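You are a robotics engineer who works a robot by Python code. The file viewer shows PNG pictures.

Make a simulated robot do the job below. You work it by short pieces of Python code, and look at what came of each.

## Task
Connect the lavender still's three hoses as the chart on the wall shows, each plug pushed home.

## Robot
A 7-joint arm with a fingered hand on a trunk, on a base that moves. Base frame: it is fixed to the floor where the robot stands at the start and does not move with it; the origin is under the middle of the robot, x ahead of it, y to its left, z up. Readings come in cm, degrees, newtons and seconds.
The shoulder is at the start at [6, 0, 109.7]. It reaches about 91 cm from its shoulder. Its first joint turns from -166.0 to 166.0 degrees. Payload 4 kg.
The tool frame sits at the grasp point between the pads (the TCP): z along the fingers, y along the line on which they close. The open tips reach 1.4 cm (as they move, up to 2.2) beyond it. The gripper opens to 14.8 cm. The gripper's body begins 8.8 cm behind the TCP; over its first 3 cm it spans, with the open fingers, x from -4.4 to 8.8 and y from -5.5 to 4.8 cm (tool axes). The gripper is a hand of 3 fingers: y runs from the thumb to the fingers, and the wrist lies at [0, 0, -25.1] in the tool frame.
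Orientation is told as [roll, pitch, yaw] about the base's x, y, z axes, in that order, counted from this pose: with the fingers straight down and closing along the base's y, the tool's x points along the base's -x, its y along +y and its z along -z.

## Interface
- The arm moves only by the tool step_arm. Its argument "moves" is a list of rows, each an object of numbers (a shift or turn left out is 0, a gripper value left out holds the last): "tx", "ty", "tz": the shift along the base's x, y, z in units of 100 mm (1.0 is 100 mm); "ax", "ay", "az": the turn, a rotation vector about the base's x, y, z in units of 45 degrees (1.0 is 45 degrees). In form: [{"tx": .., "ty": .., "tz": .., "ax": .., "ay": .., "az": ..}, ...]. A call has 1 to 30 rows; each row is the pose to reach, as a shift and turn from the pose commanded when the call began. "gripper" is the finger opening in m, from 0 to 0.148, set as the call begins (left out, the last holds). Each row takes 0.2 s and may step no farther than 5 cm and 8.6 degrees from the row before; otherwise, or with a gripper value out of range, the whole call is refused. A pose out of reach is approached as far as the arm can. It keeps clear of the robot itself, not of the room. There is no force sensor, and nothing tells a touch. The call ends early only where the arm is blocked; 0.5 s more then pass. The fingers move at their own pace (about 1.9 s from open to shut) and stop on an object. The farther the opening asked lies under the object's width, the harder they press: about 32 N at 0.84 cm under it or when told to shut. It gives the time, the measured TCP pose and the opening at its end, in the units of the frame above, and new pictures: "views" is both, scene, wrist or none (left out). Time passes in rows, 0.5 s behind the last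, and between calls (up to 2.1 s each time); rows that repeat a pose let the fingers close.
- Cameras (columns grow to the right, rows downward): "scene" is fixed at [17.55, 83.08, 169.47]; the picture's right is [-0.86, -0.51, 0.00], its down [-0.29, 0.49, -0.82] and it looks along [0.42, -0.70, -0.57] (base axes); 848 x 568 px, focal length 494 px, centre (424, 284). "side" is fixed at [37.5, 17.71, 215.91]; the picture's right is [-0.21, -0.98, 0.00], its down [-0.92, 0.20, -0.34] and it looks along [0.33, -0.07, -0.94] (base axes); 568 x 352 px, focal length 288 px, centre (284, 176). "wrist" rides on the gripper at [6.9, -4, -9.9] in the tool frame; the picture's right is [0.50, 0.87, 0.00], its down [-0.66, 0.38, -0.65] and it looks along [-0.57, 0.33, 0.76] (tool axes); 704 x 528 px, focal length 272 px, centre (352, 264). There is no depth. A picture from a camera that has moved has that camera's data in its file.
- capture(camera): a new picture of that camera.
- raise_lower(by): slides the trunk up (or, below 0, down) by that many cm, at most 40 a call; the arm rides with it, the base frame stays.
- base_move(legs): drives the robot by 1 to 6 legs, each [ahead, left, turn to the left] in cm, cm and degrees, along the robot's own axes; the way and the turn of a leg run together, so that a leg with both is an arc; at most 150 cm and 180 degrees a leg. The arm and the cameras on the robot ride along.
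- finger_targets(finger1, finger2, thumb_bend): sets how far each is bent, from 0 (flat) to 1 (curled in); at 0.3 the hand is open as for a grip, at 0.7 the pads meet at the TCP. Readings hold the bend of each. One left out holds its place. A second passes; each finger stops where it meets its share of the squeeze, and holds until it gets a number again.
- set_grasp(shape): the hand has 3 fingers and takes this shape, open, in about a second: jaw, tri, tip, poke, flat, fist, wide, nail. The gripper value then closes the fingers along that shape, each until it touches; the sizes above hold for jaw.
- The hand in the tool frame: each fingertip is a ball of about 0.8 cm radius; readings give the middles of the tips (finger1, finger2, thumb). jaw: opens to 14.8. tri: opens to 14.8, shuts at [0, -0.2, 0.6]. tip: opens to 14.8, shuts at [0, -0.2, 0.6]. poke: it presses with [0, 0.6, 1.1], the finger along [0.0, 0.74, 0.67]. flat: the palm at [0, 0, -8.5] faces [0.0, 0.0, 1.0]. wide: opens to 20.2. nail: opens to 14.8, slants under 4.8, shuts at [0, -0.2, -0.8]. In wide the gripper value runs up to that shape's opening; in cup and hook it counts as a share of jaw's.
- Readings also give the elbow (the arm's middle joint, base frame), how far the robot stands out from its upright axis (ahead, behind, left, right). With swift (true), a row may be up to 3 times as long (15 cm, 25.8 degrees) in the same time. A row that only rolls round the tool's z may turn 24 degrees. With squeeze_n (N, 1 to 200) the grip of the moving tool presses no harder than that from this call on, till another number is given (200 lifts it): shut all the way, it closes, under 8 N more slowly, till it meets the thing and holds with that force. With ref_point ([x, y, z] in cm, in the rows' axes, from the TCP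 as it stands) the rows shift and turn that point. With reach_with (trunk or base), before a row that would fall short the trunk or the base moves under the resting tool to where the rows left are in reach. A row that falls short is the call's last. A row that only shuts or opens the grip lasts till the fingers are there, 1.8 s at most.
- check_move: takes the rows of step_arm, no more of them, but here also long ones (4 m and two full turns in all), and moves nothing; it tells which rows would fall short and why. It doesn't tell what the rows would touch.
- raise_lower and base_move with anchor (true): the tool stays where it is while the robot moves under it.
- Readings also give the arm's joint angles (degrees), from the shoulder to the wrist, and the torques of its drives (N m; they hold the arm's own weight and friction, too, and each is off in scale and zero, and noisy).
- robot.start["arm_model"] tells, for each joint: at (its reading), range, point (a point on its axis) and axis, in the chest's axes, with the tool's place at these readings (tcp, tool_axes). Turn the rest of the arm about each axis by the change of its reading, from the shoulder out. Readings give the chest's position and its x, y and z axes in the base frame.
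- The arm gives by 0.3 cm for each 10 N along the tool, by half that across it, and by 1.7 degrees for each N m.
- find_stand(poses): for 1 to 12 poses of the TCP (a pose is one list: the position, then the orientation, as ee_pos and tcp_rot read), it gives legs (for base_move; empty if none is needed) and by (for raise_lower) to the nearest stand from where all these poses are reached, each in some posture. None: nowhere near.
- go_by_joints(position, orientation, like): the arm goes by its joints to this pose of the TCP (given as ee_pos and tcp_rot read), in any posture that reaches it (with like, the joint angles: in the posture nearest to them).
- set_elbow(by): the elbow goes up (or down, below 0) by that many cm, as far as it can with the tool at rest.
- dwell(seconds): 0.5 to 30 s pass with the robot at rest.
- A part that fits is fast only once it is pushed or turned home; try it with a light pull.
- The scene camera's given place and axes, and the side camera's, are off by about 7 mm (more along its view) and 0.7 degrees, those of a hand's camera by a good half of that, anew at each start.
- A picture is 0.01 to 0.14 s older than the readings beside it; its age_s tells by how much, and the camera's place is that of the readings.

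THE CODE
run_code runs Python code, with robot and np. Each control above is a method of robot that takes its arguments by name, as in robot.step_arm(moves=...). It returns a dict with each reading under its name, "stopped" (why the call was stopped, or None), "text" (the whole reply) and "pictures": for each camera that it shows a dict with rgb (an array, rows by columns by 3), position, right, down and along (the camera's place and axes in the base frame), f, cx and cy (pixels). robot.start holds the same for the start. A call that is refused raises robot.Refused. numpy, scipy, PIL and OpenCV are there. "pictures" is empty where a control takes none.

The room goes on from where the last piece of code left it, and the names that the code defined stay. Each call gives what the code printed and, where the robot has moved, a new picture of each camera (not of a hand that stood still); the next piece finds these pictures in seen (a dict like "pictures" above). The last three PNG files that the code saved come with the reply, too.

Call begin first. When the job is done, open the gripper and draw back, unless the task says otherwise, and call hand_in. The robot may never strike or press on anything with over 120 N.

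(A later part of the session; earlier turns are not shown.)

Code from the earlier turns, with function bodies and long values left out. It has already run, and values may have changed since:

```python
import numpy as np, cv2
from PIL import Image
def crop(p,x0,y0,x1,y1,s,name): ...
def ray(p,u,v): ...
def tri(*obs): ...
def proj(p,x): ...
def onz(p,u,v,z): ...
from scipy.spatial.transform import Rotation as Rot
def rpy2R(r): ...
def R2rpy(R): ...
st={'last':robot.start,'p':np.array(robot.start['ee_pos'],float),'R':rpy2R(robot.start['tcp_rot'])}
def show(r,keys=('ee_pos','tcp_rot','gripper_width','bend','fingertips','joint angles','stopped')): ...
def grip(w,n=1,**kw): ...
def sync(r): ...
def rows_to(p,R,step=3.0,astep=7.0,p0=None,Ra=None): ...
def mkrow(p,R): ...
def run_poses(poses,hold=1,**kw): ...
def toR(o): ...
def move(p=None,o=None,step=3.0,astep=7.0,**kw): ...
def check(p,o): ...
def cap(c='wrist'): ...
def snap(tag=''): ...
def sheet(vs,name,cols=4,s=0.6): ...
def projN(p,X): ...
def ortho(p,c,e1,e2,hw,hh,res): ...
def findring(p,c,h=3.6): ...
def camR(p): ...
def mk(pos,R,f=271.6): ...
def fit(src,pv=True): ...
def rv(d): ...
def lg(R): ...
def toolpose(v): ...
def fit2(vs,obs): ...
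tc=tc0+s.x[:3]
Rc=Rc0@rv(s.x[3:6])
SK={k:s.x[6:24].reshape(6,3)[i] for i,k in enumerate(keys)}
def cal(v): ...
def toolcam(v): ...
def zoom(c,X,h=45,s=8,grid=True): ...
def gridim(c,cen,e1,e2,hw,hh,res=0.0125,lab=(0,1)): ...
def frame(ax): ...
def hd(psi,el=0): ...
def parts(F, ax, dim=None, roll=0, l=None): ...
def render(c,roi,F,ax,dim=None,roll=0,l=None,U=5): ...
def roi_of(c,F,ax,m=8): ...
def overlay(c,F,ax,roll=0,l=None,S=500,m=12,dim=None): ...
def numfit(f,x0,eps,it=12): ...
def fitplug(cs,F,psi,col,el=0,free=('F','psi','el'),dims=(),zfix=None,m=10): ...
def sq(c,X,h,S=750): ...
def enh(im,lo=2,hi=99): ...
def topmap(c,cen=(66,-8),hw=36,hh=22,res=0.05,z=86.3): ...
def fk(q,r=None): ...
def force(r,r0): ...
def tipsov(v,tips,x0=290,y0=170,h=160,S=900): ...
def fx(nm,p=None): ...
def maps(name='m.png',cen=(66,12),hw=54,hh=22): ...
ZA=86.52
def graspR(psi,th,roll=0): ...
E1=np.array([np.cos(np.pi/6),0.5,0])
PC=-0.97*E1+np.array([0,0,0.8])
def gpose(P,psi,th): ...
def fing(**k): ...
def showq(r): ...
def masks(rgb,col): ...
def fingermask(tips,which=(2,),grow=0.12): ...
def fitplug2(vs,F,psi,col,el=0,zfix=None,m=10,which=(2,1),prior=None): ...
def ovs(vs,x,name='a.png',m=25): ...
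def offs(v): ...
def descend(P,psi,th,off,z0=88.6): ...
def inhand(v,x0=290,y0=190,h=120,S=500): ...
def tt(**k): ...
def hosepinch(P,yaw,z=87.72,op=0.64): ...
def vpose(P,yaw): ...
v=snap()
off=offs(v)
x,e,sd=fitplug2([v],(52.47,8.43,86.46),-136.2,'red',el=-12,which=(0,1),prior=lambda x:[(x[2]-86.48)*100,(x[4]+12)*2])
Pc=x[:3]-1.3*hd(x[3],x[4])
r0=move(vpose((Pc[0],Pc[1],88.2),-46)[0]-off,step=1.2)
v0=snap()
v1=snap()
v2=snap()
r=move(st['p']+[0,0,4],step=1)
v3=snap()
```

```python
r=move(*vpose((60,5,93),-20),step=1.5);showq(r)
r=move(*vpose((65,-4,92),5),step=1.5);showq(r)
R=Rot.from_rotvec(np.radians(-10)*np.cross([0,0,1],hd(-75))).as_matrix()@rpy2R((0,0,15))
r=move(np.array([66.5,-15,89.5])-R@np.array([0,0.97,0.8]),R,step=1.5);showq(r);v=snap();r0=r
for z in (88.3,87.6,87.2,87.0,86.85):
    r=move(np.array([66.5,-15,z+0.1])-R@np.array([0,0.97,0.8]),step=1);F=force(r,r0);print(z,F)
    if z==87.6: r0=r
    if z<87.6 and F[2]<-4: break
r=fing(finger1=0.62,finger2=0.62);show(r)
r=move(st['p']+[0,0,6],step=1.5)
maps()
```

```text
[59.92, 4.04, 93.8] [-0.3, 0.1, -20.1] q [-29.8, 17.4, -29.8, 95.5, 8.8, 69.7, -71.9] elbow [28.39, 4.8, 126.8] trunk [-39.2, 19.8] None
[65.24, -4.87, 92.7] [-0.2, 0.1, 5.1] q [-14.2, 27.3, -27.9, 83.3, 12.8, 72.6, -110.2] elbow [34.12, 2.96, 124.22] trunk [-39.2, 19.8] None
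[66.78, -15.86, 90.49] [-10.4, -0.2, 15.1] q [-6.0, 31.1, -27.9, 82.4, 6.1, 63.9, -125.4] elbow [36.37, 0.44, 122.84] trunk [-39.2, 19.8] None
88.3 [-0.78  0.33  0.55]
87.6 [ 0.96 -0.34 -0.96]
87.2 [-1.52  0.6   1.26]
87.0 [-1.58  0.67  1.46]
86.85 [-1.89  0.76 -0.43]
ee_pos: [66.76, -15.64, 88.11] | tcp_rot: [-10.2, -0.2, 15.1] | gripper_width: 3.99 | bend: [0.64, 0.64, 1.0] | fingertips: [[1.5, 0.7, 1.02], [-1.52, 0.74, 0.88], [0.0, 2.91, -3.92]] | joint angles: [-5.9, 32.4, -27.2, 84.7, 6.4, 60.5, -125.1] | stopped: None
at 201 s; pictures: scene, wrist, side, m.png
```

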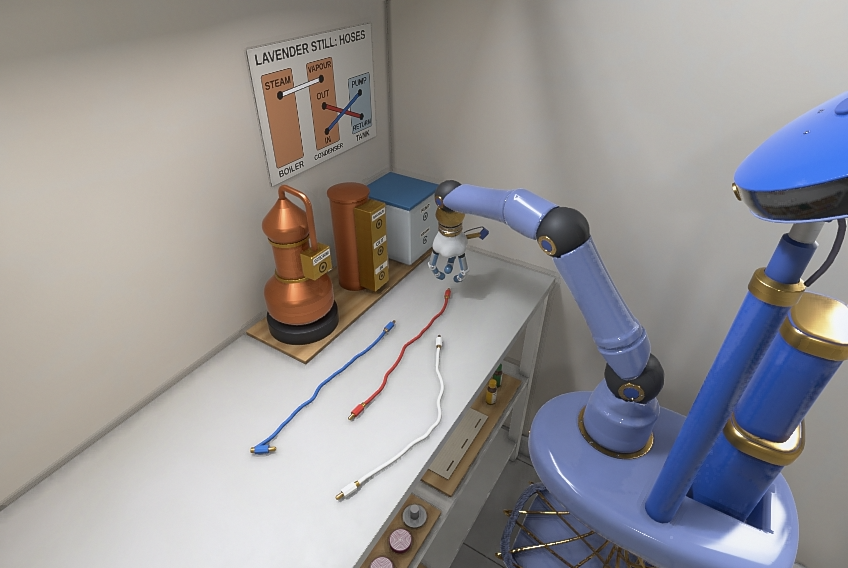

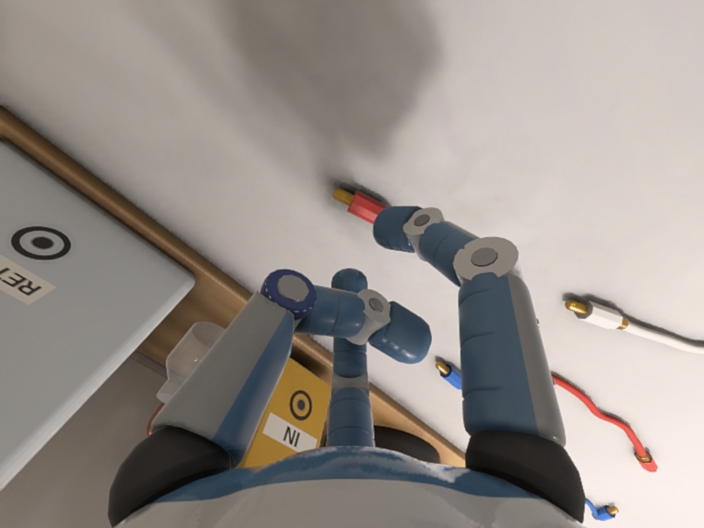

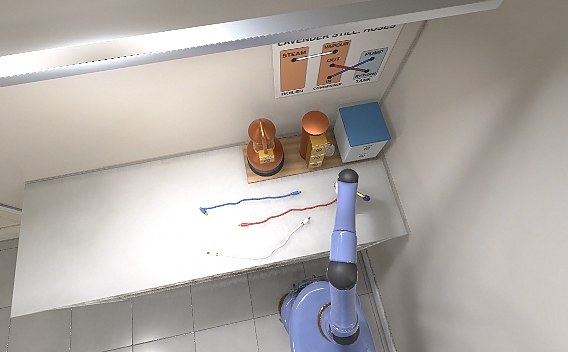

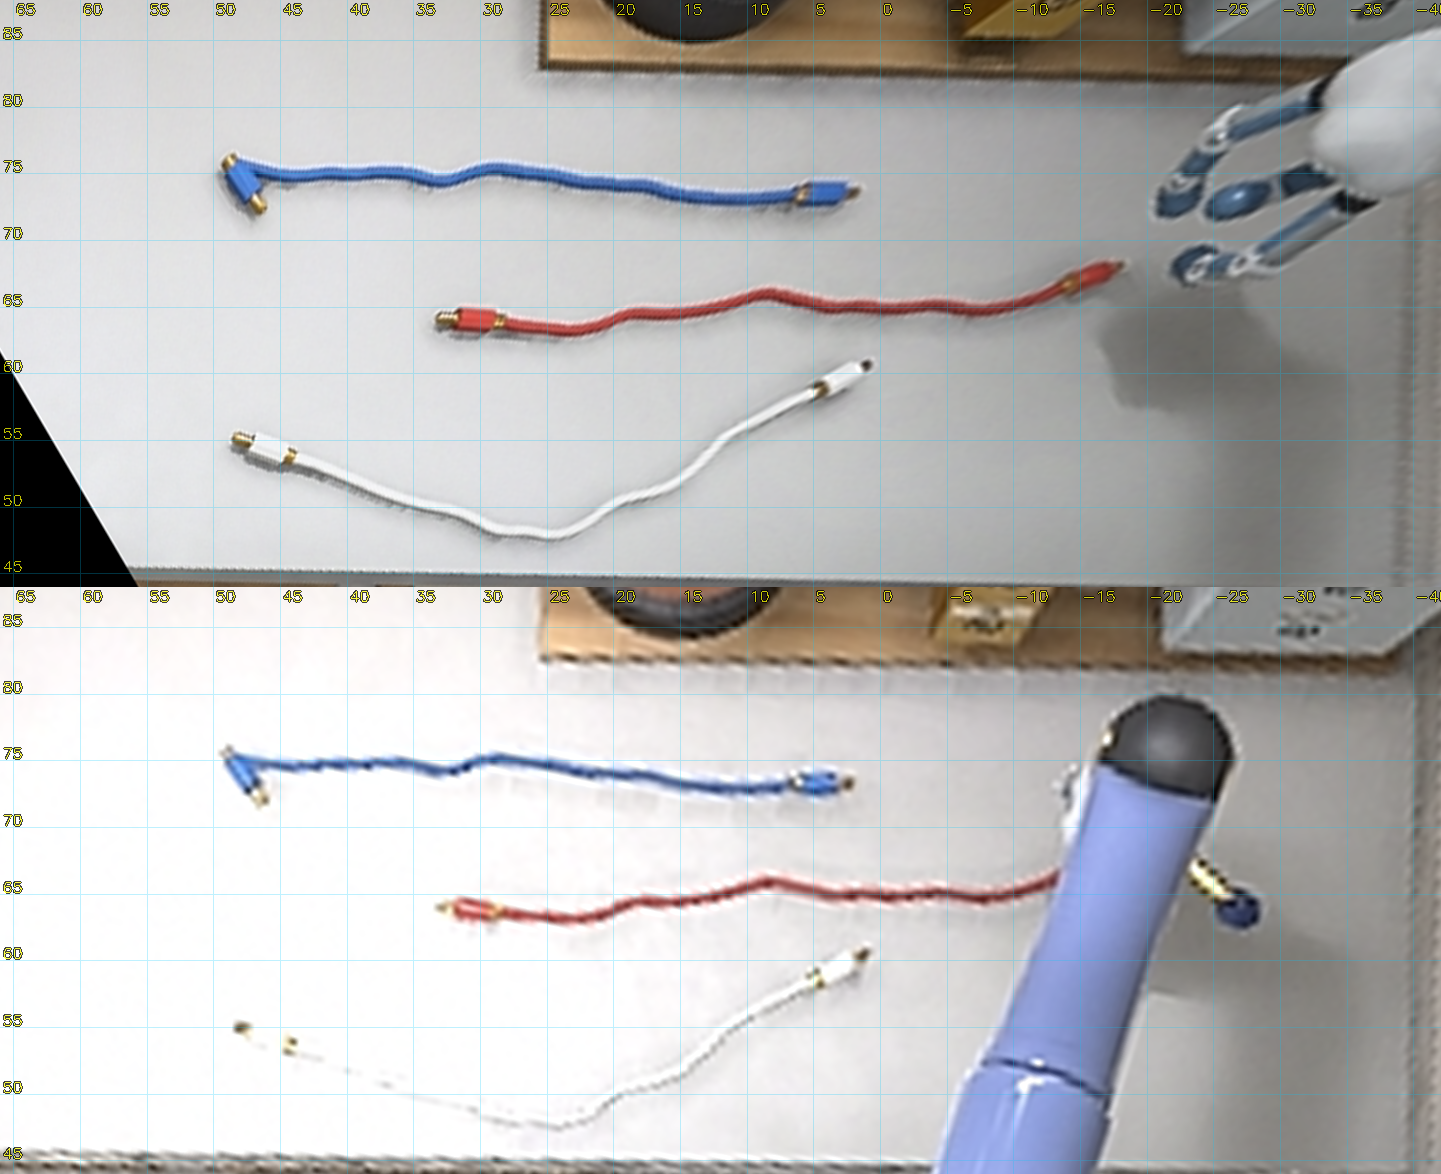

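```python
r=move((64,-12,100),(0,0,0));show(r)
tt(thumb_bend=0.55,finger1=0.55,finger2=0.55)
tt(thumb_bend=0.635,finger2=0.635)
ims=[]
for b in (0.70,0.72,0.75,0.80,0.85,0.9):
    tt(finger1=b); ims.append(inhand(snap(),240,190,220,330))
Image.fromarray(np.hstack(ims)).save('a.png')
```

```text
ee_pos: [64.26, -12.03, 99.98] | tcp_rot: [-0.2, -0.3, 0.1] | gripper_width: 3.67 | bend: [0.62, 0.62, 1.0] | fingertips: [[1.95, 1.03, 0.61], [-1.92, 1.1, 0.65], [-0.06, 2.97, -3.84]] | joint angles: [-5.6, 26.1, -29.3, 72.6, 12.5, 84.1, -112.7] | stopped: None
{'thumb_bend': 0.55, 'finger1': 0.55, 'finger2': 0.55} [0.55, 0.55, 0.56] [[3.16, 1.83, 0.66], [-3.07, 1.82, 0.62], [-0.01, -3.43, 0.66]]
{'thumb_bend': 0.635, 'finger2': 0.635} [0.55, 0.63, 0.63] [[3.16, 1.83, 0.66], [-1.82, 1.05, 0.63], [0.03, -2.09, 0.65]]
{'finger1': 0.7} [0.7, 0.63, 0.63] [[0.69, 0.42, 0.66], [-1.82, 1.05, 0.63], [0.03, -2.09, 0.65]]
{'finger1': 0.72} [0.72, 0.63, 0.63] [[0.43, 0.34, 0.29], [-1.82, 1.05, 0.63], [0.03, -2.09, 0.65]]
{'finger1': 0.75} [0.75, 0.63, 0.63] [[-0.09, 0.02, 0.01], [-1.82, 1.05, 0.63], [0.03, -2.09, 0.65]]
{'finger1': 0.8} [0.8, 0.63, 0.63] [[-0.74, -0.38, -0.83], [-1.82, 1.05, 0.63], [0.03, -2.09, 0.65]]
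{'finger1': 0.85} [0.85, 0.63, 0.64] [[-1.27, -0.63, -1.68], [-1.82, 1.05, 0.63], [0.0, -1.87, 0.45]]
{'finger1': 0.9} [0.9, 0.63, 0.64] [[-1.61, -0.91, -2.71], [-1.82, 1.05, 0.63], [0.06, -1.48, -0.03]]
at 215 s; pictures: scene, wrist, side, a.png
```

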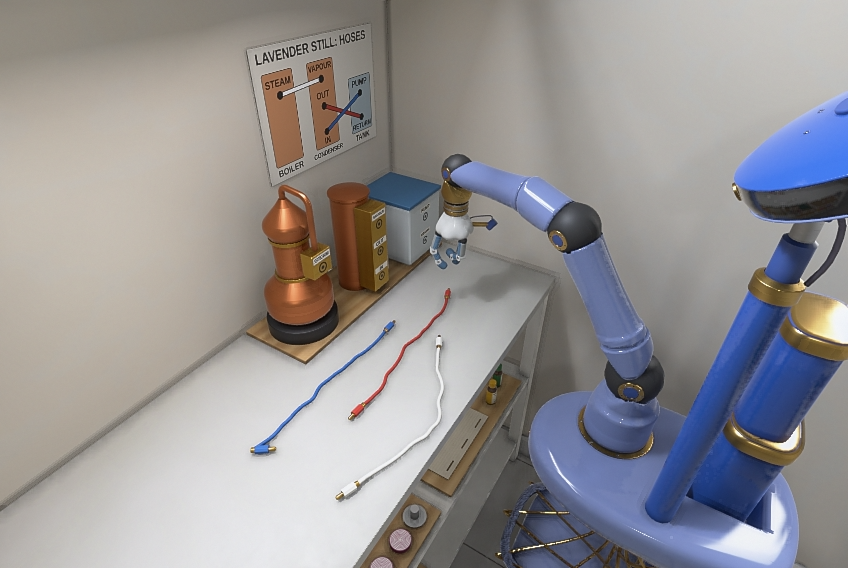

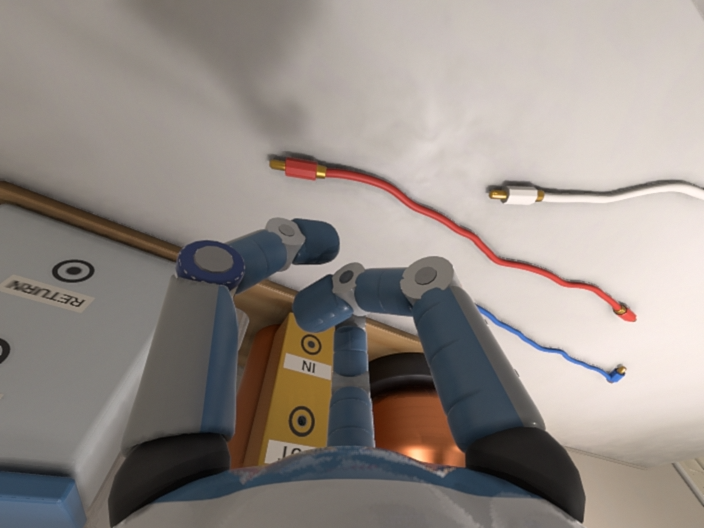

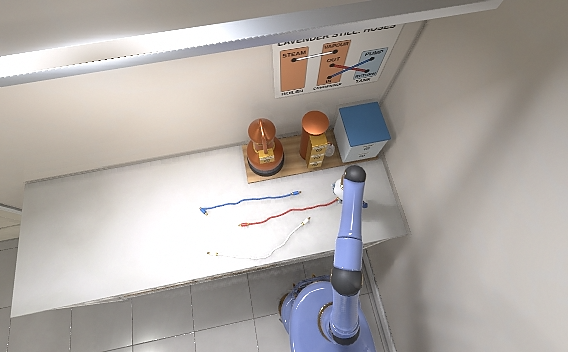

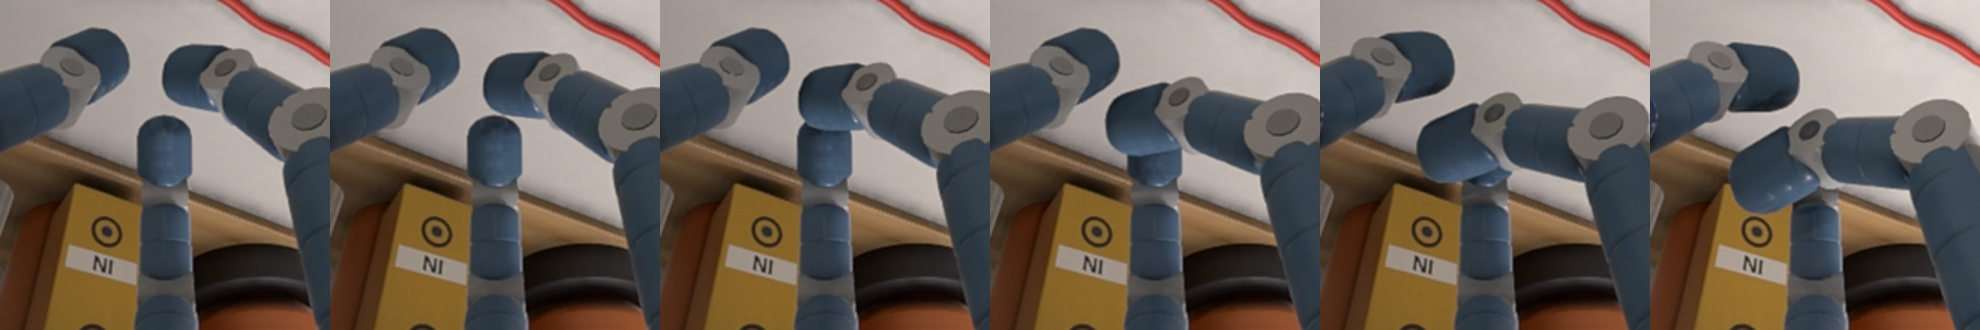

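```python
tt(finger1=0.84)
tt(thumb_bend=0.60,finger2=0.61)
tt(thumb_bend=0.60,finger2=0.69)
tt(thumb_bend=0.645,finger2=0.61)
tt(thumb_bend=0.68,finger2=0.61)
tt(thumb_bend=0.60,finger2=0.61)
tt(finger1=0.825)
tt(thumb_bend=0.645)
tt(thumb_bend=0.60)
```

```text
{'finger1': 0.84} [0.84, 0.63, 0.64] [[-1.07, -0.67, -1.6], [-1.82, 1.05, 0.63], [0.06, -1.48, -0.03]]
{'thumb_bend': 0.6, 'finger2': 0.61} [0.84, 0.61, 0.61] [[-1.07, -0.67, -1.6], [-2.22, 1.29, 0.58], [-0.02, -2.04, -0.01]]
{'thumb_bend': 0.6, 'finger2': 0.69} [0.84, 0.69, 0.61] [[-1.07, -0.67, -1.6], [-0.85, 0.52, 0.62], [0.02, -1.9, 0.01]]
{'thumb_bend': 0.645, 'finger2': 0.61} [0.84, 0.61, 0.65] [[-1.07, -0.67, -1.6], [-2.1, 1.2, 0.62], [0.02, -1.31, 0.0]]
{'thumb_bend': 0.68, 'finger2': 0.61} [0.84, 0.61, 0.69] [[-1.07, -0.67, -1.6], [-2.1, 1.2, 0.62], [-0.05, -0.66, 0.06]]
{'thumb_bend': 0.6, 'finger2': 0.61} [0.84, 0.61, 0.61] [[-1.07, -0.67, -1.6], [-2.1, 1.2, 0.62], [0.03, -1.85, -0.01]]
{'finger1': 0.825} [0.82, 0.61, 0.6] [[-0.86, -0.61, -1.19], [-2.1, 1.2, 0.62], [0.0, -2.4, 0.37]]
{'thumb_bend': 0.645} [0.82, 0.61, 0.64] [[-0.86, -0.61, -1.19], [-2.1, 1.2, 0.62], [-0.12, -1.9, 0.57]]
{'thumb_bend': 0.6} [0.82, 0.61, 0.6] [[-0.86, -0.61, -1.19], [-2.1, 1.2, 0.62], [0.04, -2.61, 0.57]]
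at 228 s; pictures: scene, wrist, side
```

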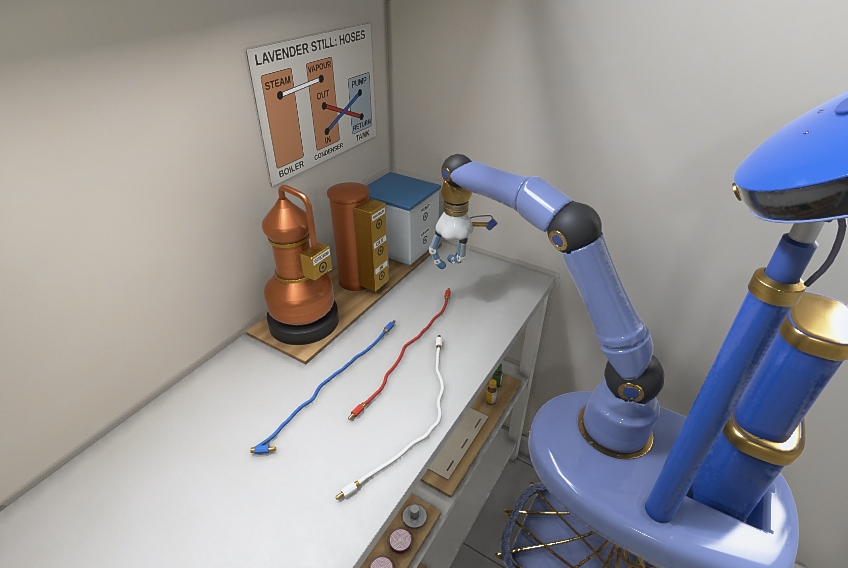

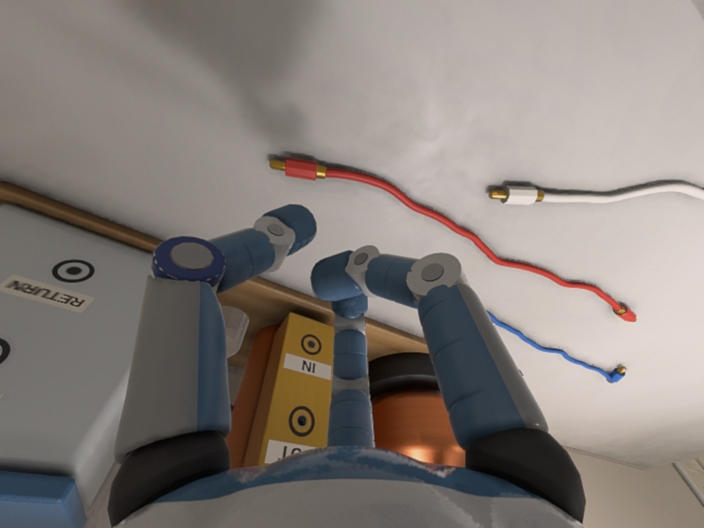

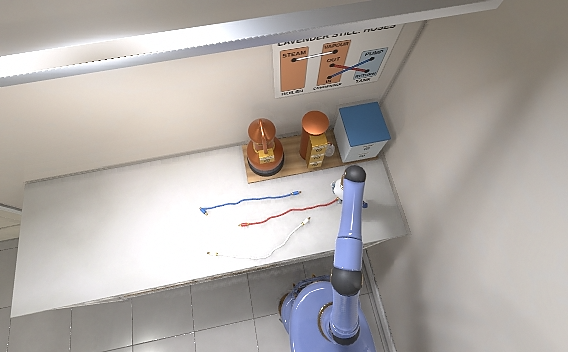

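```python
tt(finger2=0.69);tt(finger2=0.61,thumb_bend=0.612)
c=mk(tc,Rc);LAT=np.array([0.5,-np.cos(np.pi/6),0])
for nm,uv,o in (('PIP',(433,273),1.0),('DIP',(363,258),0.8)):
    p,d=ray(c,*uv);X=p+d*(o-p@LAT)/(d@LAT);print(nm,X@E1,X[2])
v=snap();x,e,sd=fitplug2([v],(67.6,-16.7,ZA),-68,'red',zfix=ZA,which=());print(x,e,sd)
r=move((64,-10,99),(0,0,-75));r=move((64,-10,98),(0,0,-150));showq(r)
r=move(*gpose((64,-10,95),-68,20));showq(r)
r=move(*gpose(x[:3]-6*hd(x[3])+[0,0,3.5],x[3],38));showq(r);v=snap()
x,e,sd=fitplug2([v],x[:3],x[3],'red',zfix=ZA);print(x,e,sd);ovs([v],x)
```

```text
{'finger2': 0.69} [0.82, 0.68, 0.6] [[-0.86, -0.61, -1.19], [-0.87, 0.55, 0.6], [0.04, -2.61, 0.57]]
{'finger2': 0.61, 'thumb_bend': 0.612} [0.82, 0.61, 0.61] [[-0.86, -0.61, -1.19], [-2.05, 1.24, 0.63], [0.01, -2.41, 0.63]]
PIP 3.586806029721043 -3.965355372554959
DIP 1.0920572498295948 -1.4815749268049476
[ 67.57 -16.52  86.52 -69.3   -0.08] 59.15778100374736 [0.02 0.02 0.01 0.61 0.49]
[64.05, -9.83, 97.87] [-0.3, -0.2, -150.1] q [-25.2, 34.0, -59.4, 76.7, 28.9, 85.5, 28.0] elbow [35.74, 5.83, 122.59] trunk [-39.2, 19.8] None
[64.45, -10.54, 96.1] [10.1, 17.2, 143.3] q [-49.6, 44.3, -85.7, 91.8, 34.2, 68.4, 91.7] elbow [34.0, 15.71, 119.59] trunk [-39.2, 19.8] None
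[65.53, -11.21, 91.0] [20.9, 32.2, 147.0] q [-58.9, 56.6, -87.6, 103.3, 35.5, 48.4, 97.9] elbow [33.68, 22.18, 114.46] trunk [-39.2, 19.8] None
[ 67.42 -16.55  86.52 -69.31   0.02] 35.727595458637786 [0.02 0.02 0.01 0.47 0.46]
at 240 s; pictures: scene, wrist, side, a.png
```

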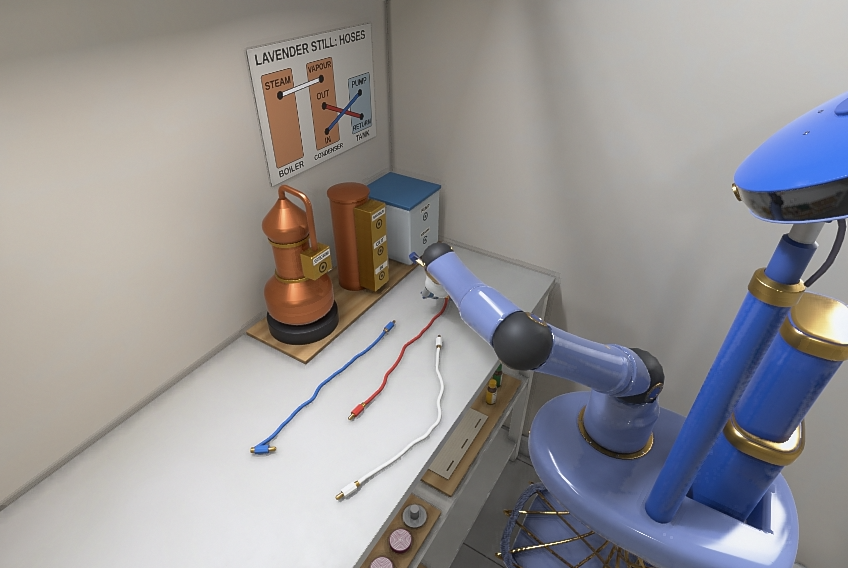

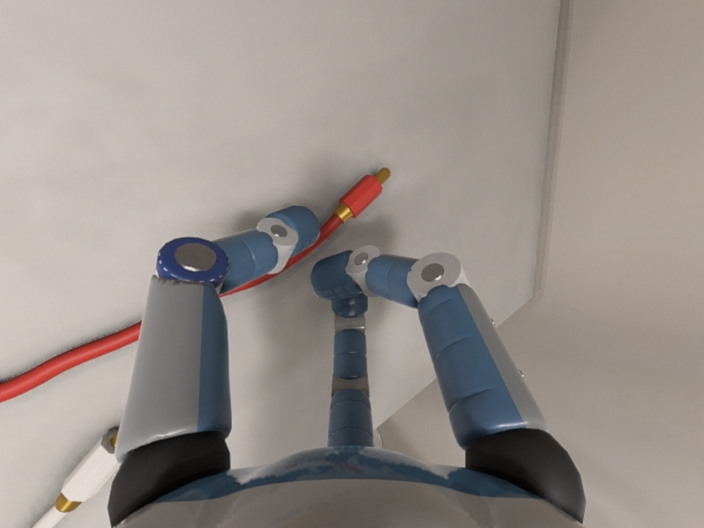

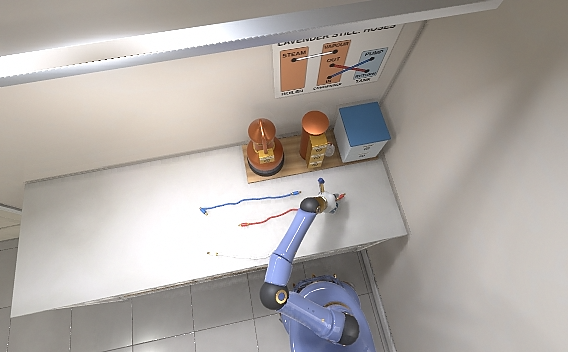

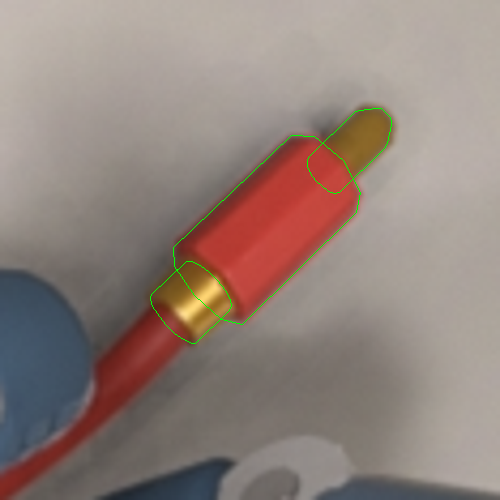

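```python
def pick(x,col,th=38,back=1.8,lift=True):
    psi=x[3];P=x[:3]-back*hd(psi)
    r=move(*gpose((P[0],P[1],89.3),psi,th),step=1.5);v=snap();off=offs(v)
    x2,e,sd=fitplug2([v],x[:3],psi,col,zfix=ZA);print('refit',x2,e,'off',off)
    if col!='white' and np.linalg.norm(x2[:2]-x[:2])<0.4: P=(x2[:3]+x[:3])/2-back*hd(psi)
    r0=move(gpose((P[0],P[1],88.0),psi,th)[0]-off,step=0.8)
    for z in (87.4,87.15,87.0):
        r=move(gpose((P[0],P[1],z),psi,th)[0]-off);F=force(r,r0);print(z,np.array(r['ee_pos'])+st['R']@PC,F)
        if F[2]<-6: break
    v0=snap()
    r=fing(thumb_bend=0.635,finger2=0.635);print(r['fingertips'])
    r=move(st['p']+[0,0,-0.17],squeeze_n=32);print(force(r,r0),np.array(r['ee_pos'])+st['R']@PC);v1=snap()
    r=fing(thumb_bend=0.685,finger2=0.685);print(r['bend'],r['fingertips'],force(r,r0));v2=snap()
    vs=[v0,v1,v2]
    if lift:
        r=move(st['p']+[0,0,1.0],step=0.5);r=move(st['p']+[0,0,3],step=1);print(r['bend'],r['fingertips']);vs.append(snap())
    Image.fromarray(np.hstack([inhand(v,280,180,130,450) for v in vs])).save('a.png')
    return vs
pv=pick(x,'red')
```

```text
refit [ 67.39 -16.48  86.52 -68.57   0.03] 129.06037348063685 off [ 0.11 -0.04 -0.2 ]
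87.4 [ 66.8  -14.81  87.48] [-1.65  1.03  0.75]
87.15 [ 66.79 -14.91  87.31] [ 0.58 -0.58 -1.  ]
87.0 [ 66.72 -14.75  87.11] [-1.71  0.93  1.06]
[[-0.86, -0.61, -1.19], [-1.79, 1.01, 0.53], [0.0, -2.11, 0.6]]
[-0.9   0.39  0.17] [ 66.8  -14.65  86.96]
[0.82, 0.66, 0.68] [[-0.86, -0.61, -1.19], [-1.07, 0.87, 0.8], [-0.06, -1.34, 0.75]] [-1.05  0.55  0.8 ]
[0.82, 0.66, 0.68] [[-0.86, -0.61, -1.19], [-1.09, 0.88, 0.64], [0.0, -1.32, 0.59]]
at 248 s; pictures: scene, wrist, side, a.png
```

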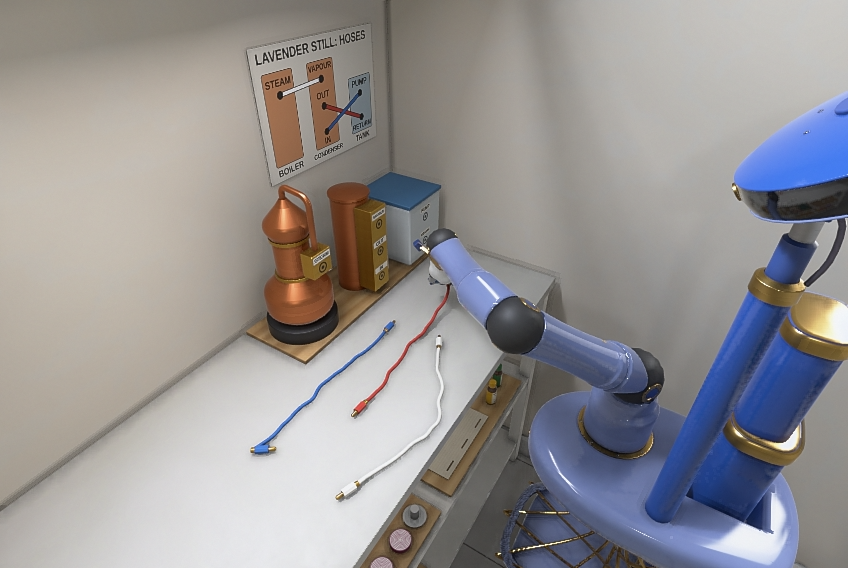

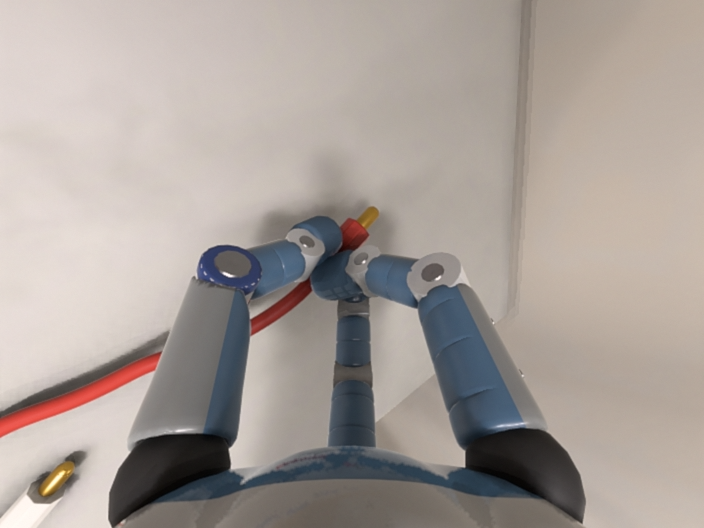

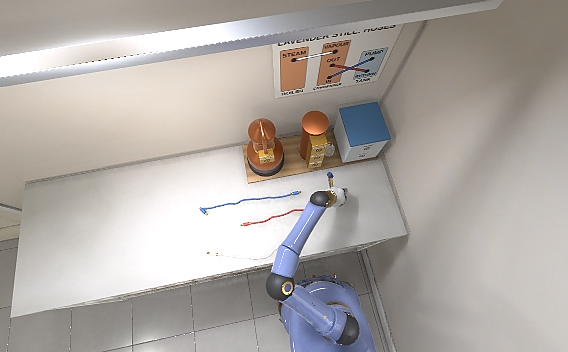

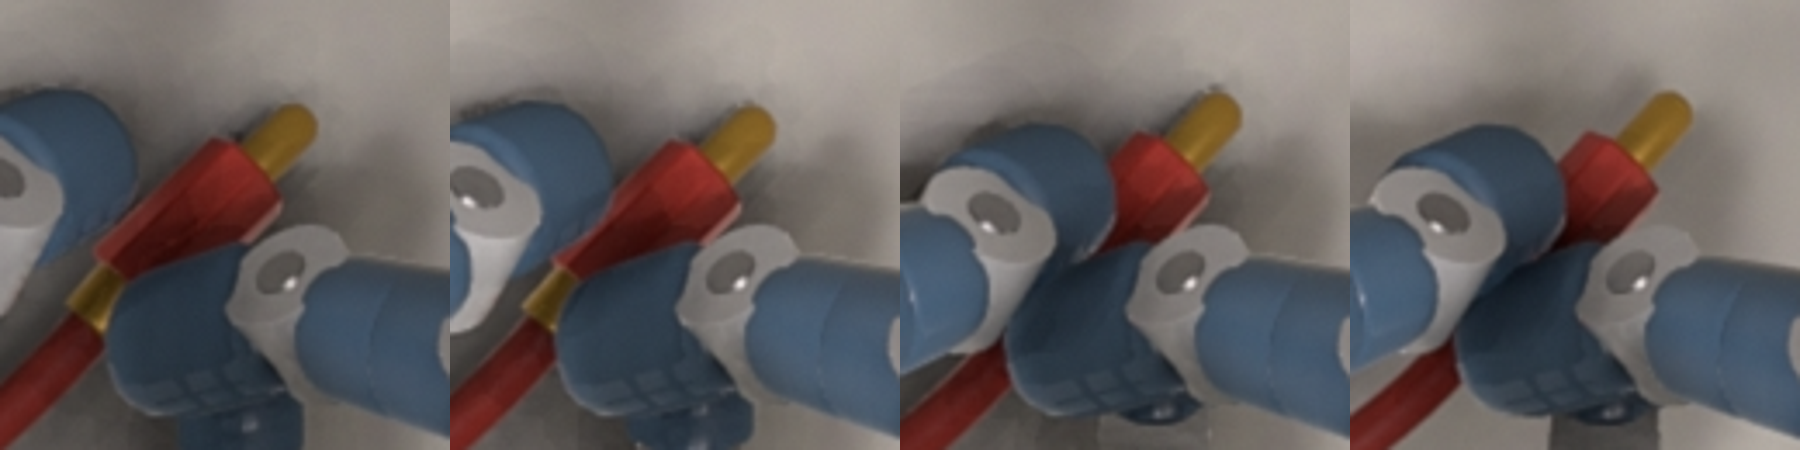

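```python
def f1mask(m=None):
    m=np.zeros((528,704),np.uint8)
    cv2.fillConvexPoly(m,cv2.convexHull(np.array([[309,275],[316,259],[335,250],[348,249],[360,243],[374,244],[382,253],[420,258],[420,305],[330,305],[312,292]],np.int32)),1);return m
def fithand(v,col,x0,psi,th,mode='pinch',F_on=None):
    # grasp frame G: origin pinch centre, axes n,l,u (as at the pick)
    R=graspR(0,th);tp=-R@PC;c=mk(tp+R@tc,R@Rc);c['rgb']=v['rgb']
    T=np.array(v['tips']);t2=tp+R@T[1];t3=tp+R@T[2];mid=(t2+t3)/2
    roi=(325,190,400,260);w=1.0-np.maximum(fingermask(v['tips'],(2,),0.08),f1mask())[roi[1]:roi[3],roi[0]:roi[2]]
    b,bd=[None if q is None else cv2.GaussianBlur(q,(0,0),0.6) for q in masks(v['rgb'][roi[1]:roi[3],roi[0]:roi[2]],col)]
    def f(x):
        a=hd(x[3],x[4]);im=render(c,roi,x[:3],a);out=[((im[...,0]-b)*w).ravel()]
        if bd is not None: out.append(((im[...,1]+im[...,2]-bd)*w).ravel()*0.8)
        q=x[:3]+a*(mid[0]-x[0])/a[0]
        if mode=='pinch': out.append([(q[1]-mid[1])/0.05*2,x[4]/3*2])
        elif mode=='table': out.append([(x[2]-F_on)/0.05*2,x[4]/1*2])
        elif mode=='free': out.append([x[4]/10*2])
        return np.concatenate(out)
    x,e,sd=numfit(f,x0,[.03]*3+[1,1.5],20)
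    return x,e,sd,c,mid,t3-t2
def totool(x,th):
    R=graspR(0,th);return PC+R.T@x[:3],R.T@hd(x[3],x[4])
cc=cal(pv[2]);h=ZA-(cc['tp']+cc['tR']@PC)[2];print('h',h)
ims=[]
for mode in ('pinch','table','free'):
    x,e,sd,c,mid,dl=fithand(pv[3],'red',[2.0,0,-0.4,0,0],0,38,mode,h);print(mode,x,e,sd,'mid',mid,dl,'tip',x[:3]+1.4*hd(x[3],x[4]));ims.append(overlay(c,x[:3],hd(x[3],x[4])))
    globals()['x_'+mode]=x
Image.fromarray(np.hstack(ims)).save('a.png')
```

```text
h -0.406200580574577
pinch [ 2.1  -0.01 -0.23  2.24  0.61] 2.8086438841638883 [0.04 0.05 0.1  1.34 1.17] mid [ 0.19 -0.08  0.38] [-0.15  2.45 -0.06] tip [ 3.5   0.04 -0.22]
table [ 2.17 -0.12 -0.4   2.45  0.15] 3.580254022033009 [0.02 0.02 0.02 1.5  0.48] mid [ 0.19 -0.08  0.38] [-0.15  2.45 -0.06] tip [ 3.57 -0.06 -0.4 ]
free [ 2.21 -0.14 -0.45  2.98  2.2 ] 2.1609003065167087 [0.11 0.13 0.23 1.59 2.11] mid [ 0.19 -0.08  0.38] [-0.15  2.45 -0.06] tip [ 3.6  -0.06 -0.39]
at 248 s; pictures: a.png
```

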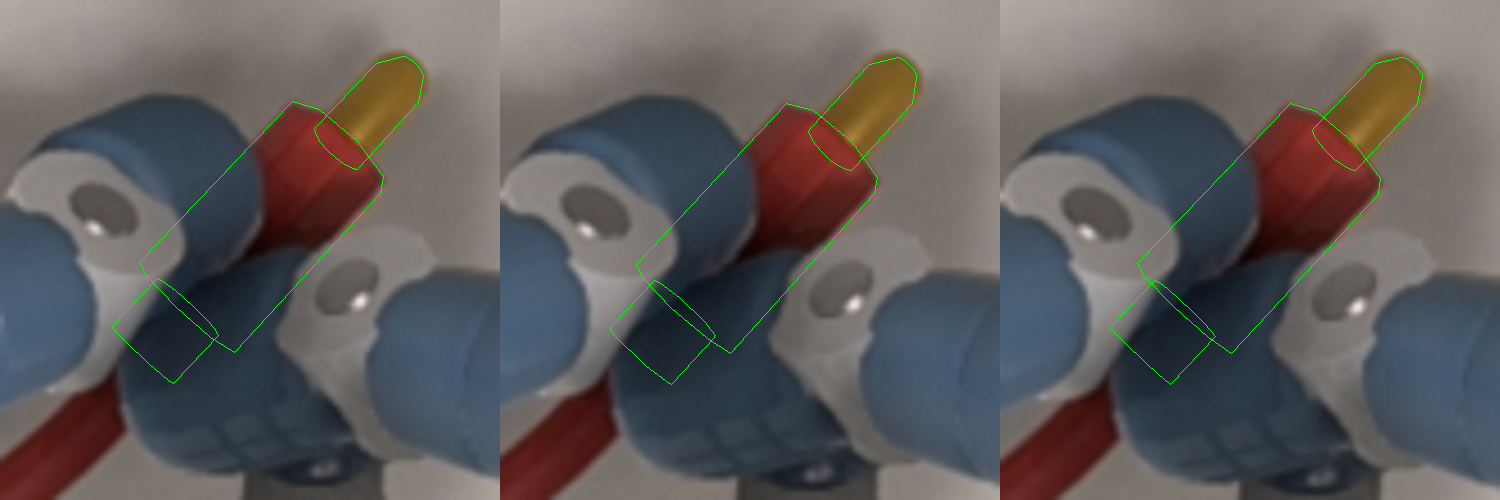

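```python
NH=-0.8;NV=hd(NH)
SK['RET']=np.array([82.42,-29.03,92.56]);SK['PUMP']=np.array([82.44,-29.03,100.55])
def sethand(x,th=38):
    global HT,HA,HR
    F,a=totool(x,th);HT=F+1.4*a;HA=a
    R=graspR(NH,th);w=R@a;ax=np.cross(w,NV);HR=Rot.from_rotvec(ax/np.linalg.norm(ax)*np.arcsin(np.linalg.norm(ax))).as_matrix()@R
def tippose(k,d,dy=0,dz=0): return SK[k]+NV*d+np.array([0,dy,dz])-HR@HT,HR
sethand((x_pinch+x_table+x_free)/3)
r=move(*gpose((67,-21,92),-35,38),step=1.5,astep=5);showq(r)
r=move(*tippose('RET',-8),step=1.5,astep=5);showq(r)
r=move(*tippose('RET',-2.5),step=1.5);showq(r);v=snap()
def faceview(v,k,h=3.5,res=0.0125):
    c=cal(v);l=np.cross([0,0,1],NV);return gridim(c,SK[k],-l,(0,0,-1),h,h,res)
Image.fromarray(np.hstack([inhand(v,290,150,140,561),faceview(v,'RET')])).save('a.png')
print(findring(cal(v),SK['RET'],2.6)[:2],offs(v))
```

```text
[67.24, -21.02, 93.18] [21.2, 32.2, -178.8] q [-35.2, 25.9, -65.6, 109.5, 36.8, 24.5, 45.7] elbow [31.14, 6.71, 125.15] trunk [-39.2, 19.8] None
[71.24, -28.58, 93.99] [20.4, 31.2, -147.6] q [9.5, 29.7, -34.8, 88.8, 54.0, 45.2, -5.5] elbow [34.59, -5.37, 123.48] trunk [-39.2, 19.8] None
[76.77, -28.85, 93.89] [20.5, 31.2, -147.8] q [10.1, 37.9, -34.2, 75.6, 53.2, 48.3, 2.1] elbow [38.43, -6.17, 120.23] trunk [-39.2, 19.8] None
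(array([ 82.42, -28.87,  92.6 ]), 0.8760274648666382) [ 0.15 -0.05 -0.21]
at 254 s; pictures: scene, wrist, side, a.png
```

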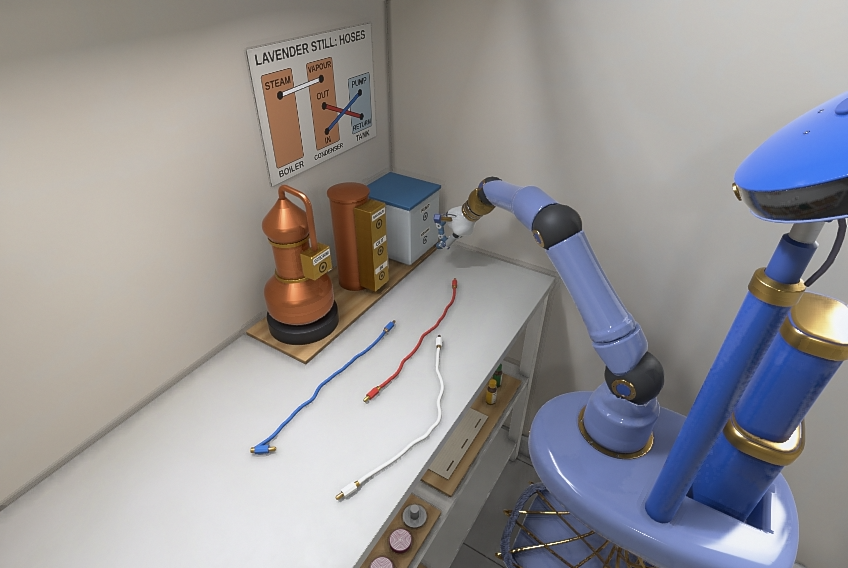

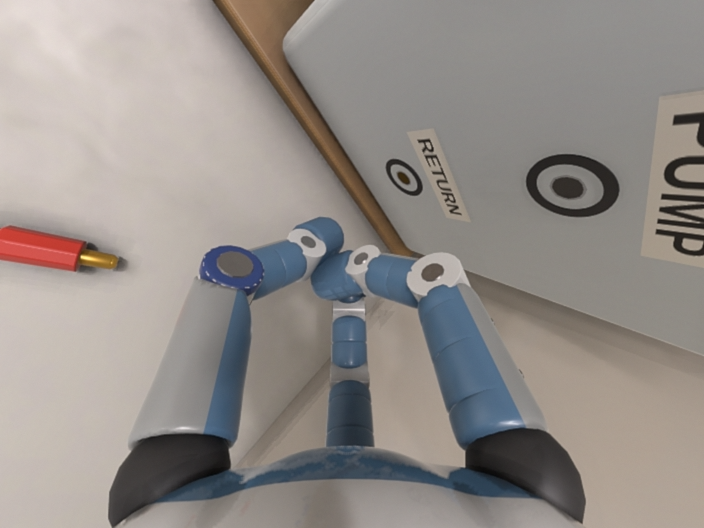

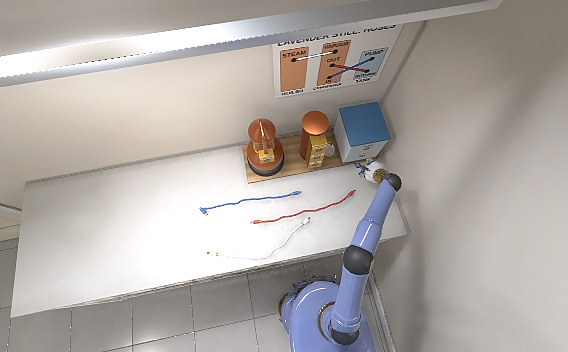

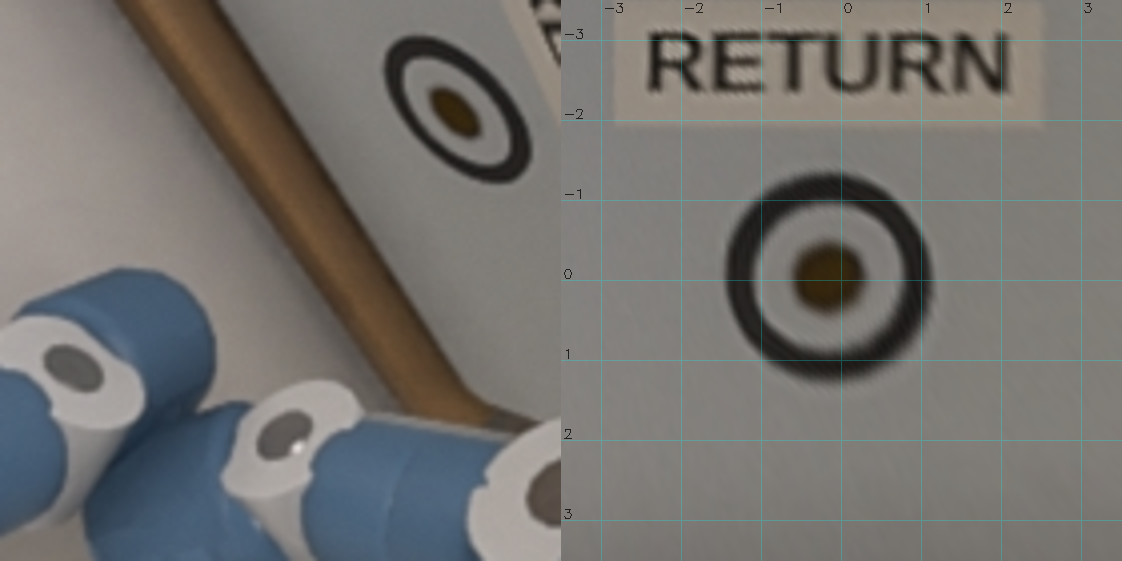

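```python
r=move(st['p']+[-6,0,1],step=2)
r=fing(thumb_bend=0.612,finger2=0.612)
v=snap()
c=fx('scene');p1=onz(c,455,282,ZA);print(p1)
r=move(*gpose((67,-19,91),-55,38),step=2);v=snap();showq(r)
Image.fromarray(topmap(cal(v),(70,-22),8,8,0.02,ZA)).save('a.png')
```

```text
[ 68.02 -21.5   86.52]
[67.21, -19.13, 92.24] [21.1, 32.2, 160.9] q [-46.4, 42.1, -78.2, 105.4, 33.8, 33.7, 76.0] elbow [34.81, 14.39, 120.23] trunk [-39.2, 19.8] None
at 258 s; pictures: scene, wrist, side, a.png
```

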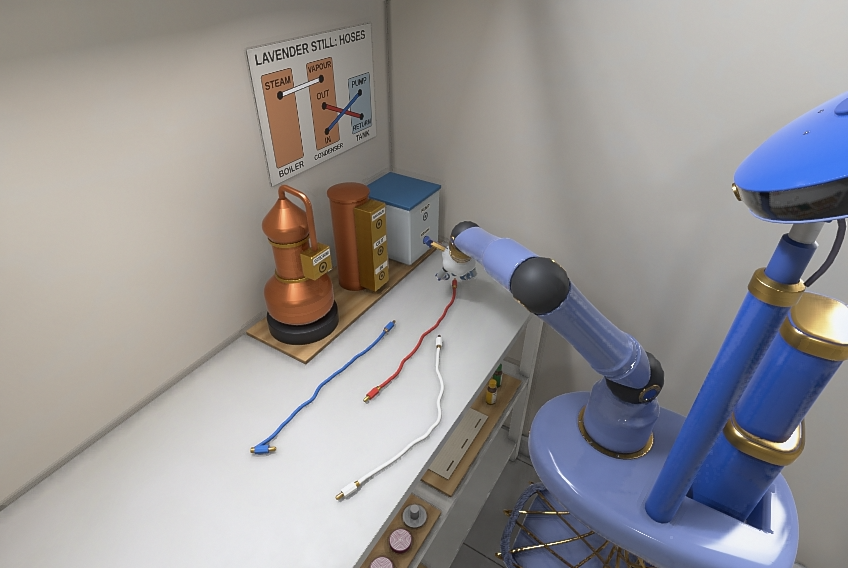

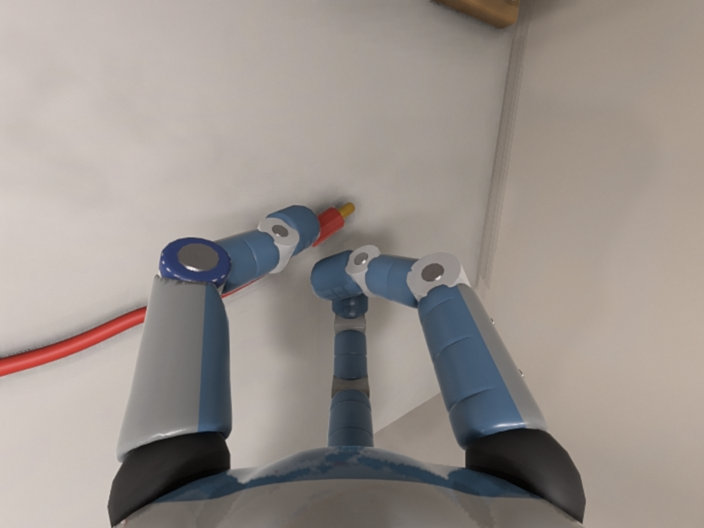

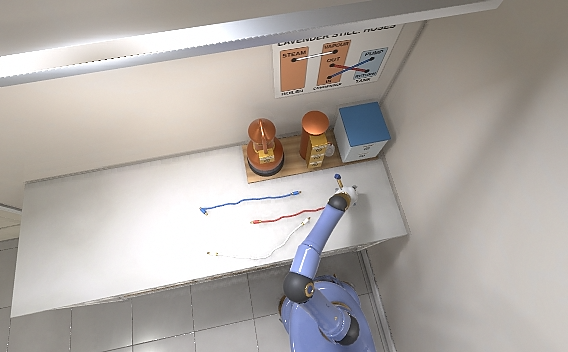

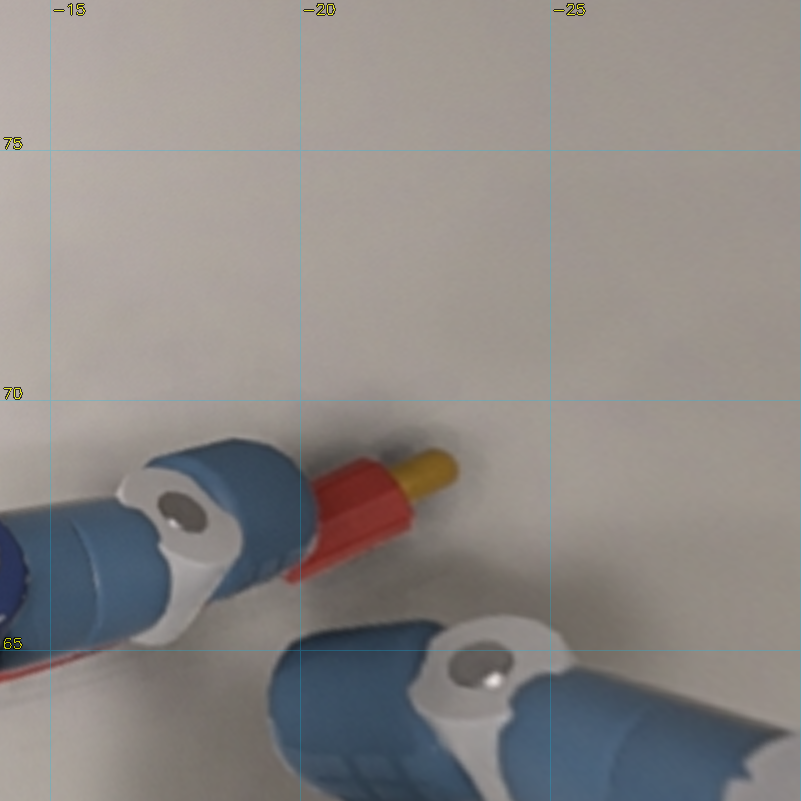

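```python
def look(F,psi,col,th=38):
    r=move(*gpose(np.array(F)-6*hd(psi)+[0,0,3.8],psi,th),step=2);v=snap()
    x,e,sd=fitplug2([v],F,psi,col,zfix=ZA);print('look',x,e);return x,v
x,v=look((68.2,-21.8,ZA),-68,'red')
def pick2(x,col,th=38,back=1.8,zend=86.62,sq=32,close=0.685):
    psi=x[3];P=x[:3]-back*hd(psi)
    r=move(*gpose((P[0],P[1],89.3),psi,th),step=1.5);v=snap();off=offs(v)
    x2,e,sd=fitplug2([v],x[:3],psi,col,zfix=ZA);print('refit',x2,e,'off',off)
    if col!='white' and np.linalg.norm(x2[:2]-x[:2])<0.4: P=(x2[:3]+x[:3])/2-back*hd(psi)
    def go(z):
        r=move(gpose((P[0],P[1],z),psi,th)[0]-off,step=0.8);return r
    r0=go(88.0);r0=go(87.4);r=go(87.05);print(force(r,r0));v0=snap()
    r=fing(thumb_bend=0.635,finger2=0.635);print(r['fingertips'])
    for z in np.arange(86.9,zend-0.01,-0.1):
        r=go(z);F=force(r,r0);print(round(z,2),np.array(r['ee_pos'])+st['R']@PC,F,r['fingertips'])
        if F[2]<-6: break
    v1=snap();robot.step_arm(moves=[{'tx':0}],squeeze_n=sq)
    r=fing(thumb_bend=close,finger2=close);print(r['bend'],r['fingertips'],force(r,r0));v2=snap()
    return [v0,v1,v2]
pv=pick2(x,'red',zend=86.5)
r=move(st['p']+[0,0,1.5],step=0.5);print(r['bend'],r['fingertips']);pv.append(snap())
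for t in (5,10):
    r=robot.dwell(seconds=t);st['last']=r;print(r['bend'],r['fingertips']);pv.append(snap())
ims=[inhand(v,280,180,130,450) for v in pv];Image.fromarray(np.vstack([np.hstack(ims[:3]),np.hstack(ims[3:])])).save('a.png')
```

```text
look [ 68.22 -21.75  86.52 -64.23  -0.04] 57.870368693690544
refit [ 68.15 -21.66  86.52 -63.14   0.08] 168.39362365277776 off [ 0.11 -0.01 -0.08]
[ 0.54 -0.55 -0.18]
[[-0.86, -0.61, -1.19], [-1.85, 1.1, 0.54], [-0.05, -2.12, 0.58]]
86.9 [ 67.47 -20.14  86.95] [ 0.03 -0.4  -0.73] [[-0.86, -0.61, -1.19], [-1.85, 1.1, 0.54], [-0.05, -2.12, 0.58]]
86.8 [ 67.36 -20.05  86.77] [ 1.55 -1.17 -1.69] [[-0.86, -0.61, -1.19], [-1.85, 1.1, 0.54], [-0.07, -2.06, 0.45]]
86.7 [ 67.36 -20.04  86.72] [ 0.3  -1.45 -2.97] [[-0.86, -0.61, -1.19], [-1.83, 1.01, 0.49], [-0.02, -1.78, 0.51]]
86.6 [ 67.34 -19.97  86.73] [-1.43 -1.48 -6.53] [[-0.86, -0.61, -1.19], [-1.92, 1.17, 0.59], [-0.01, -1.67, 0.62]]
[0.82, 0.65, 0.64] [[-0.95, -0.52, -1.24], [-1.23, 1.06, 0.67], [-0.08, -1.32, 0.11]] [ 1.44 -0.71 -2.87]
[0.82, 0.63, 0.7] [[-0.97, -0.56, -1.17], [-1.53, 1.19, 0.93], [0.0, -0.94, 0.73]]
[0.82, 0.63, 0.7] [[-0.97, -0.56, -1.17], [-1.53, 1.19, 0.93], [0.0, -0.94, 0.73]]
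[0.82, 0.63, 0.7] [[-0.97, -0.56, -1.17], [-1.53, 1.19, 0.93], [0.0, -0.94, 0.73]]
at 284 s; pictures: scene, wrist, side, a.png
```

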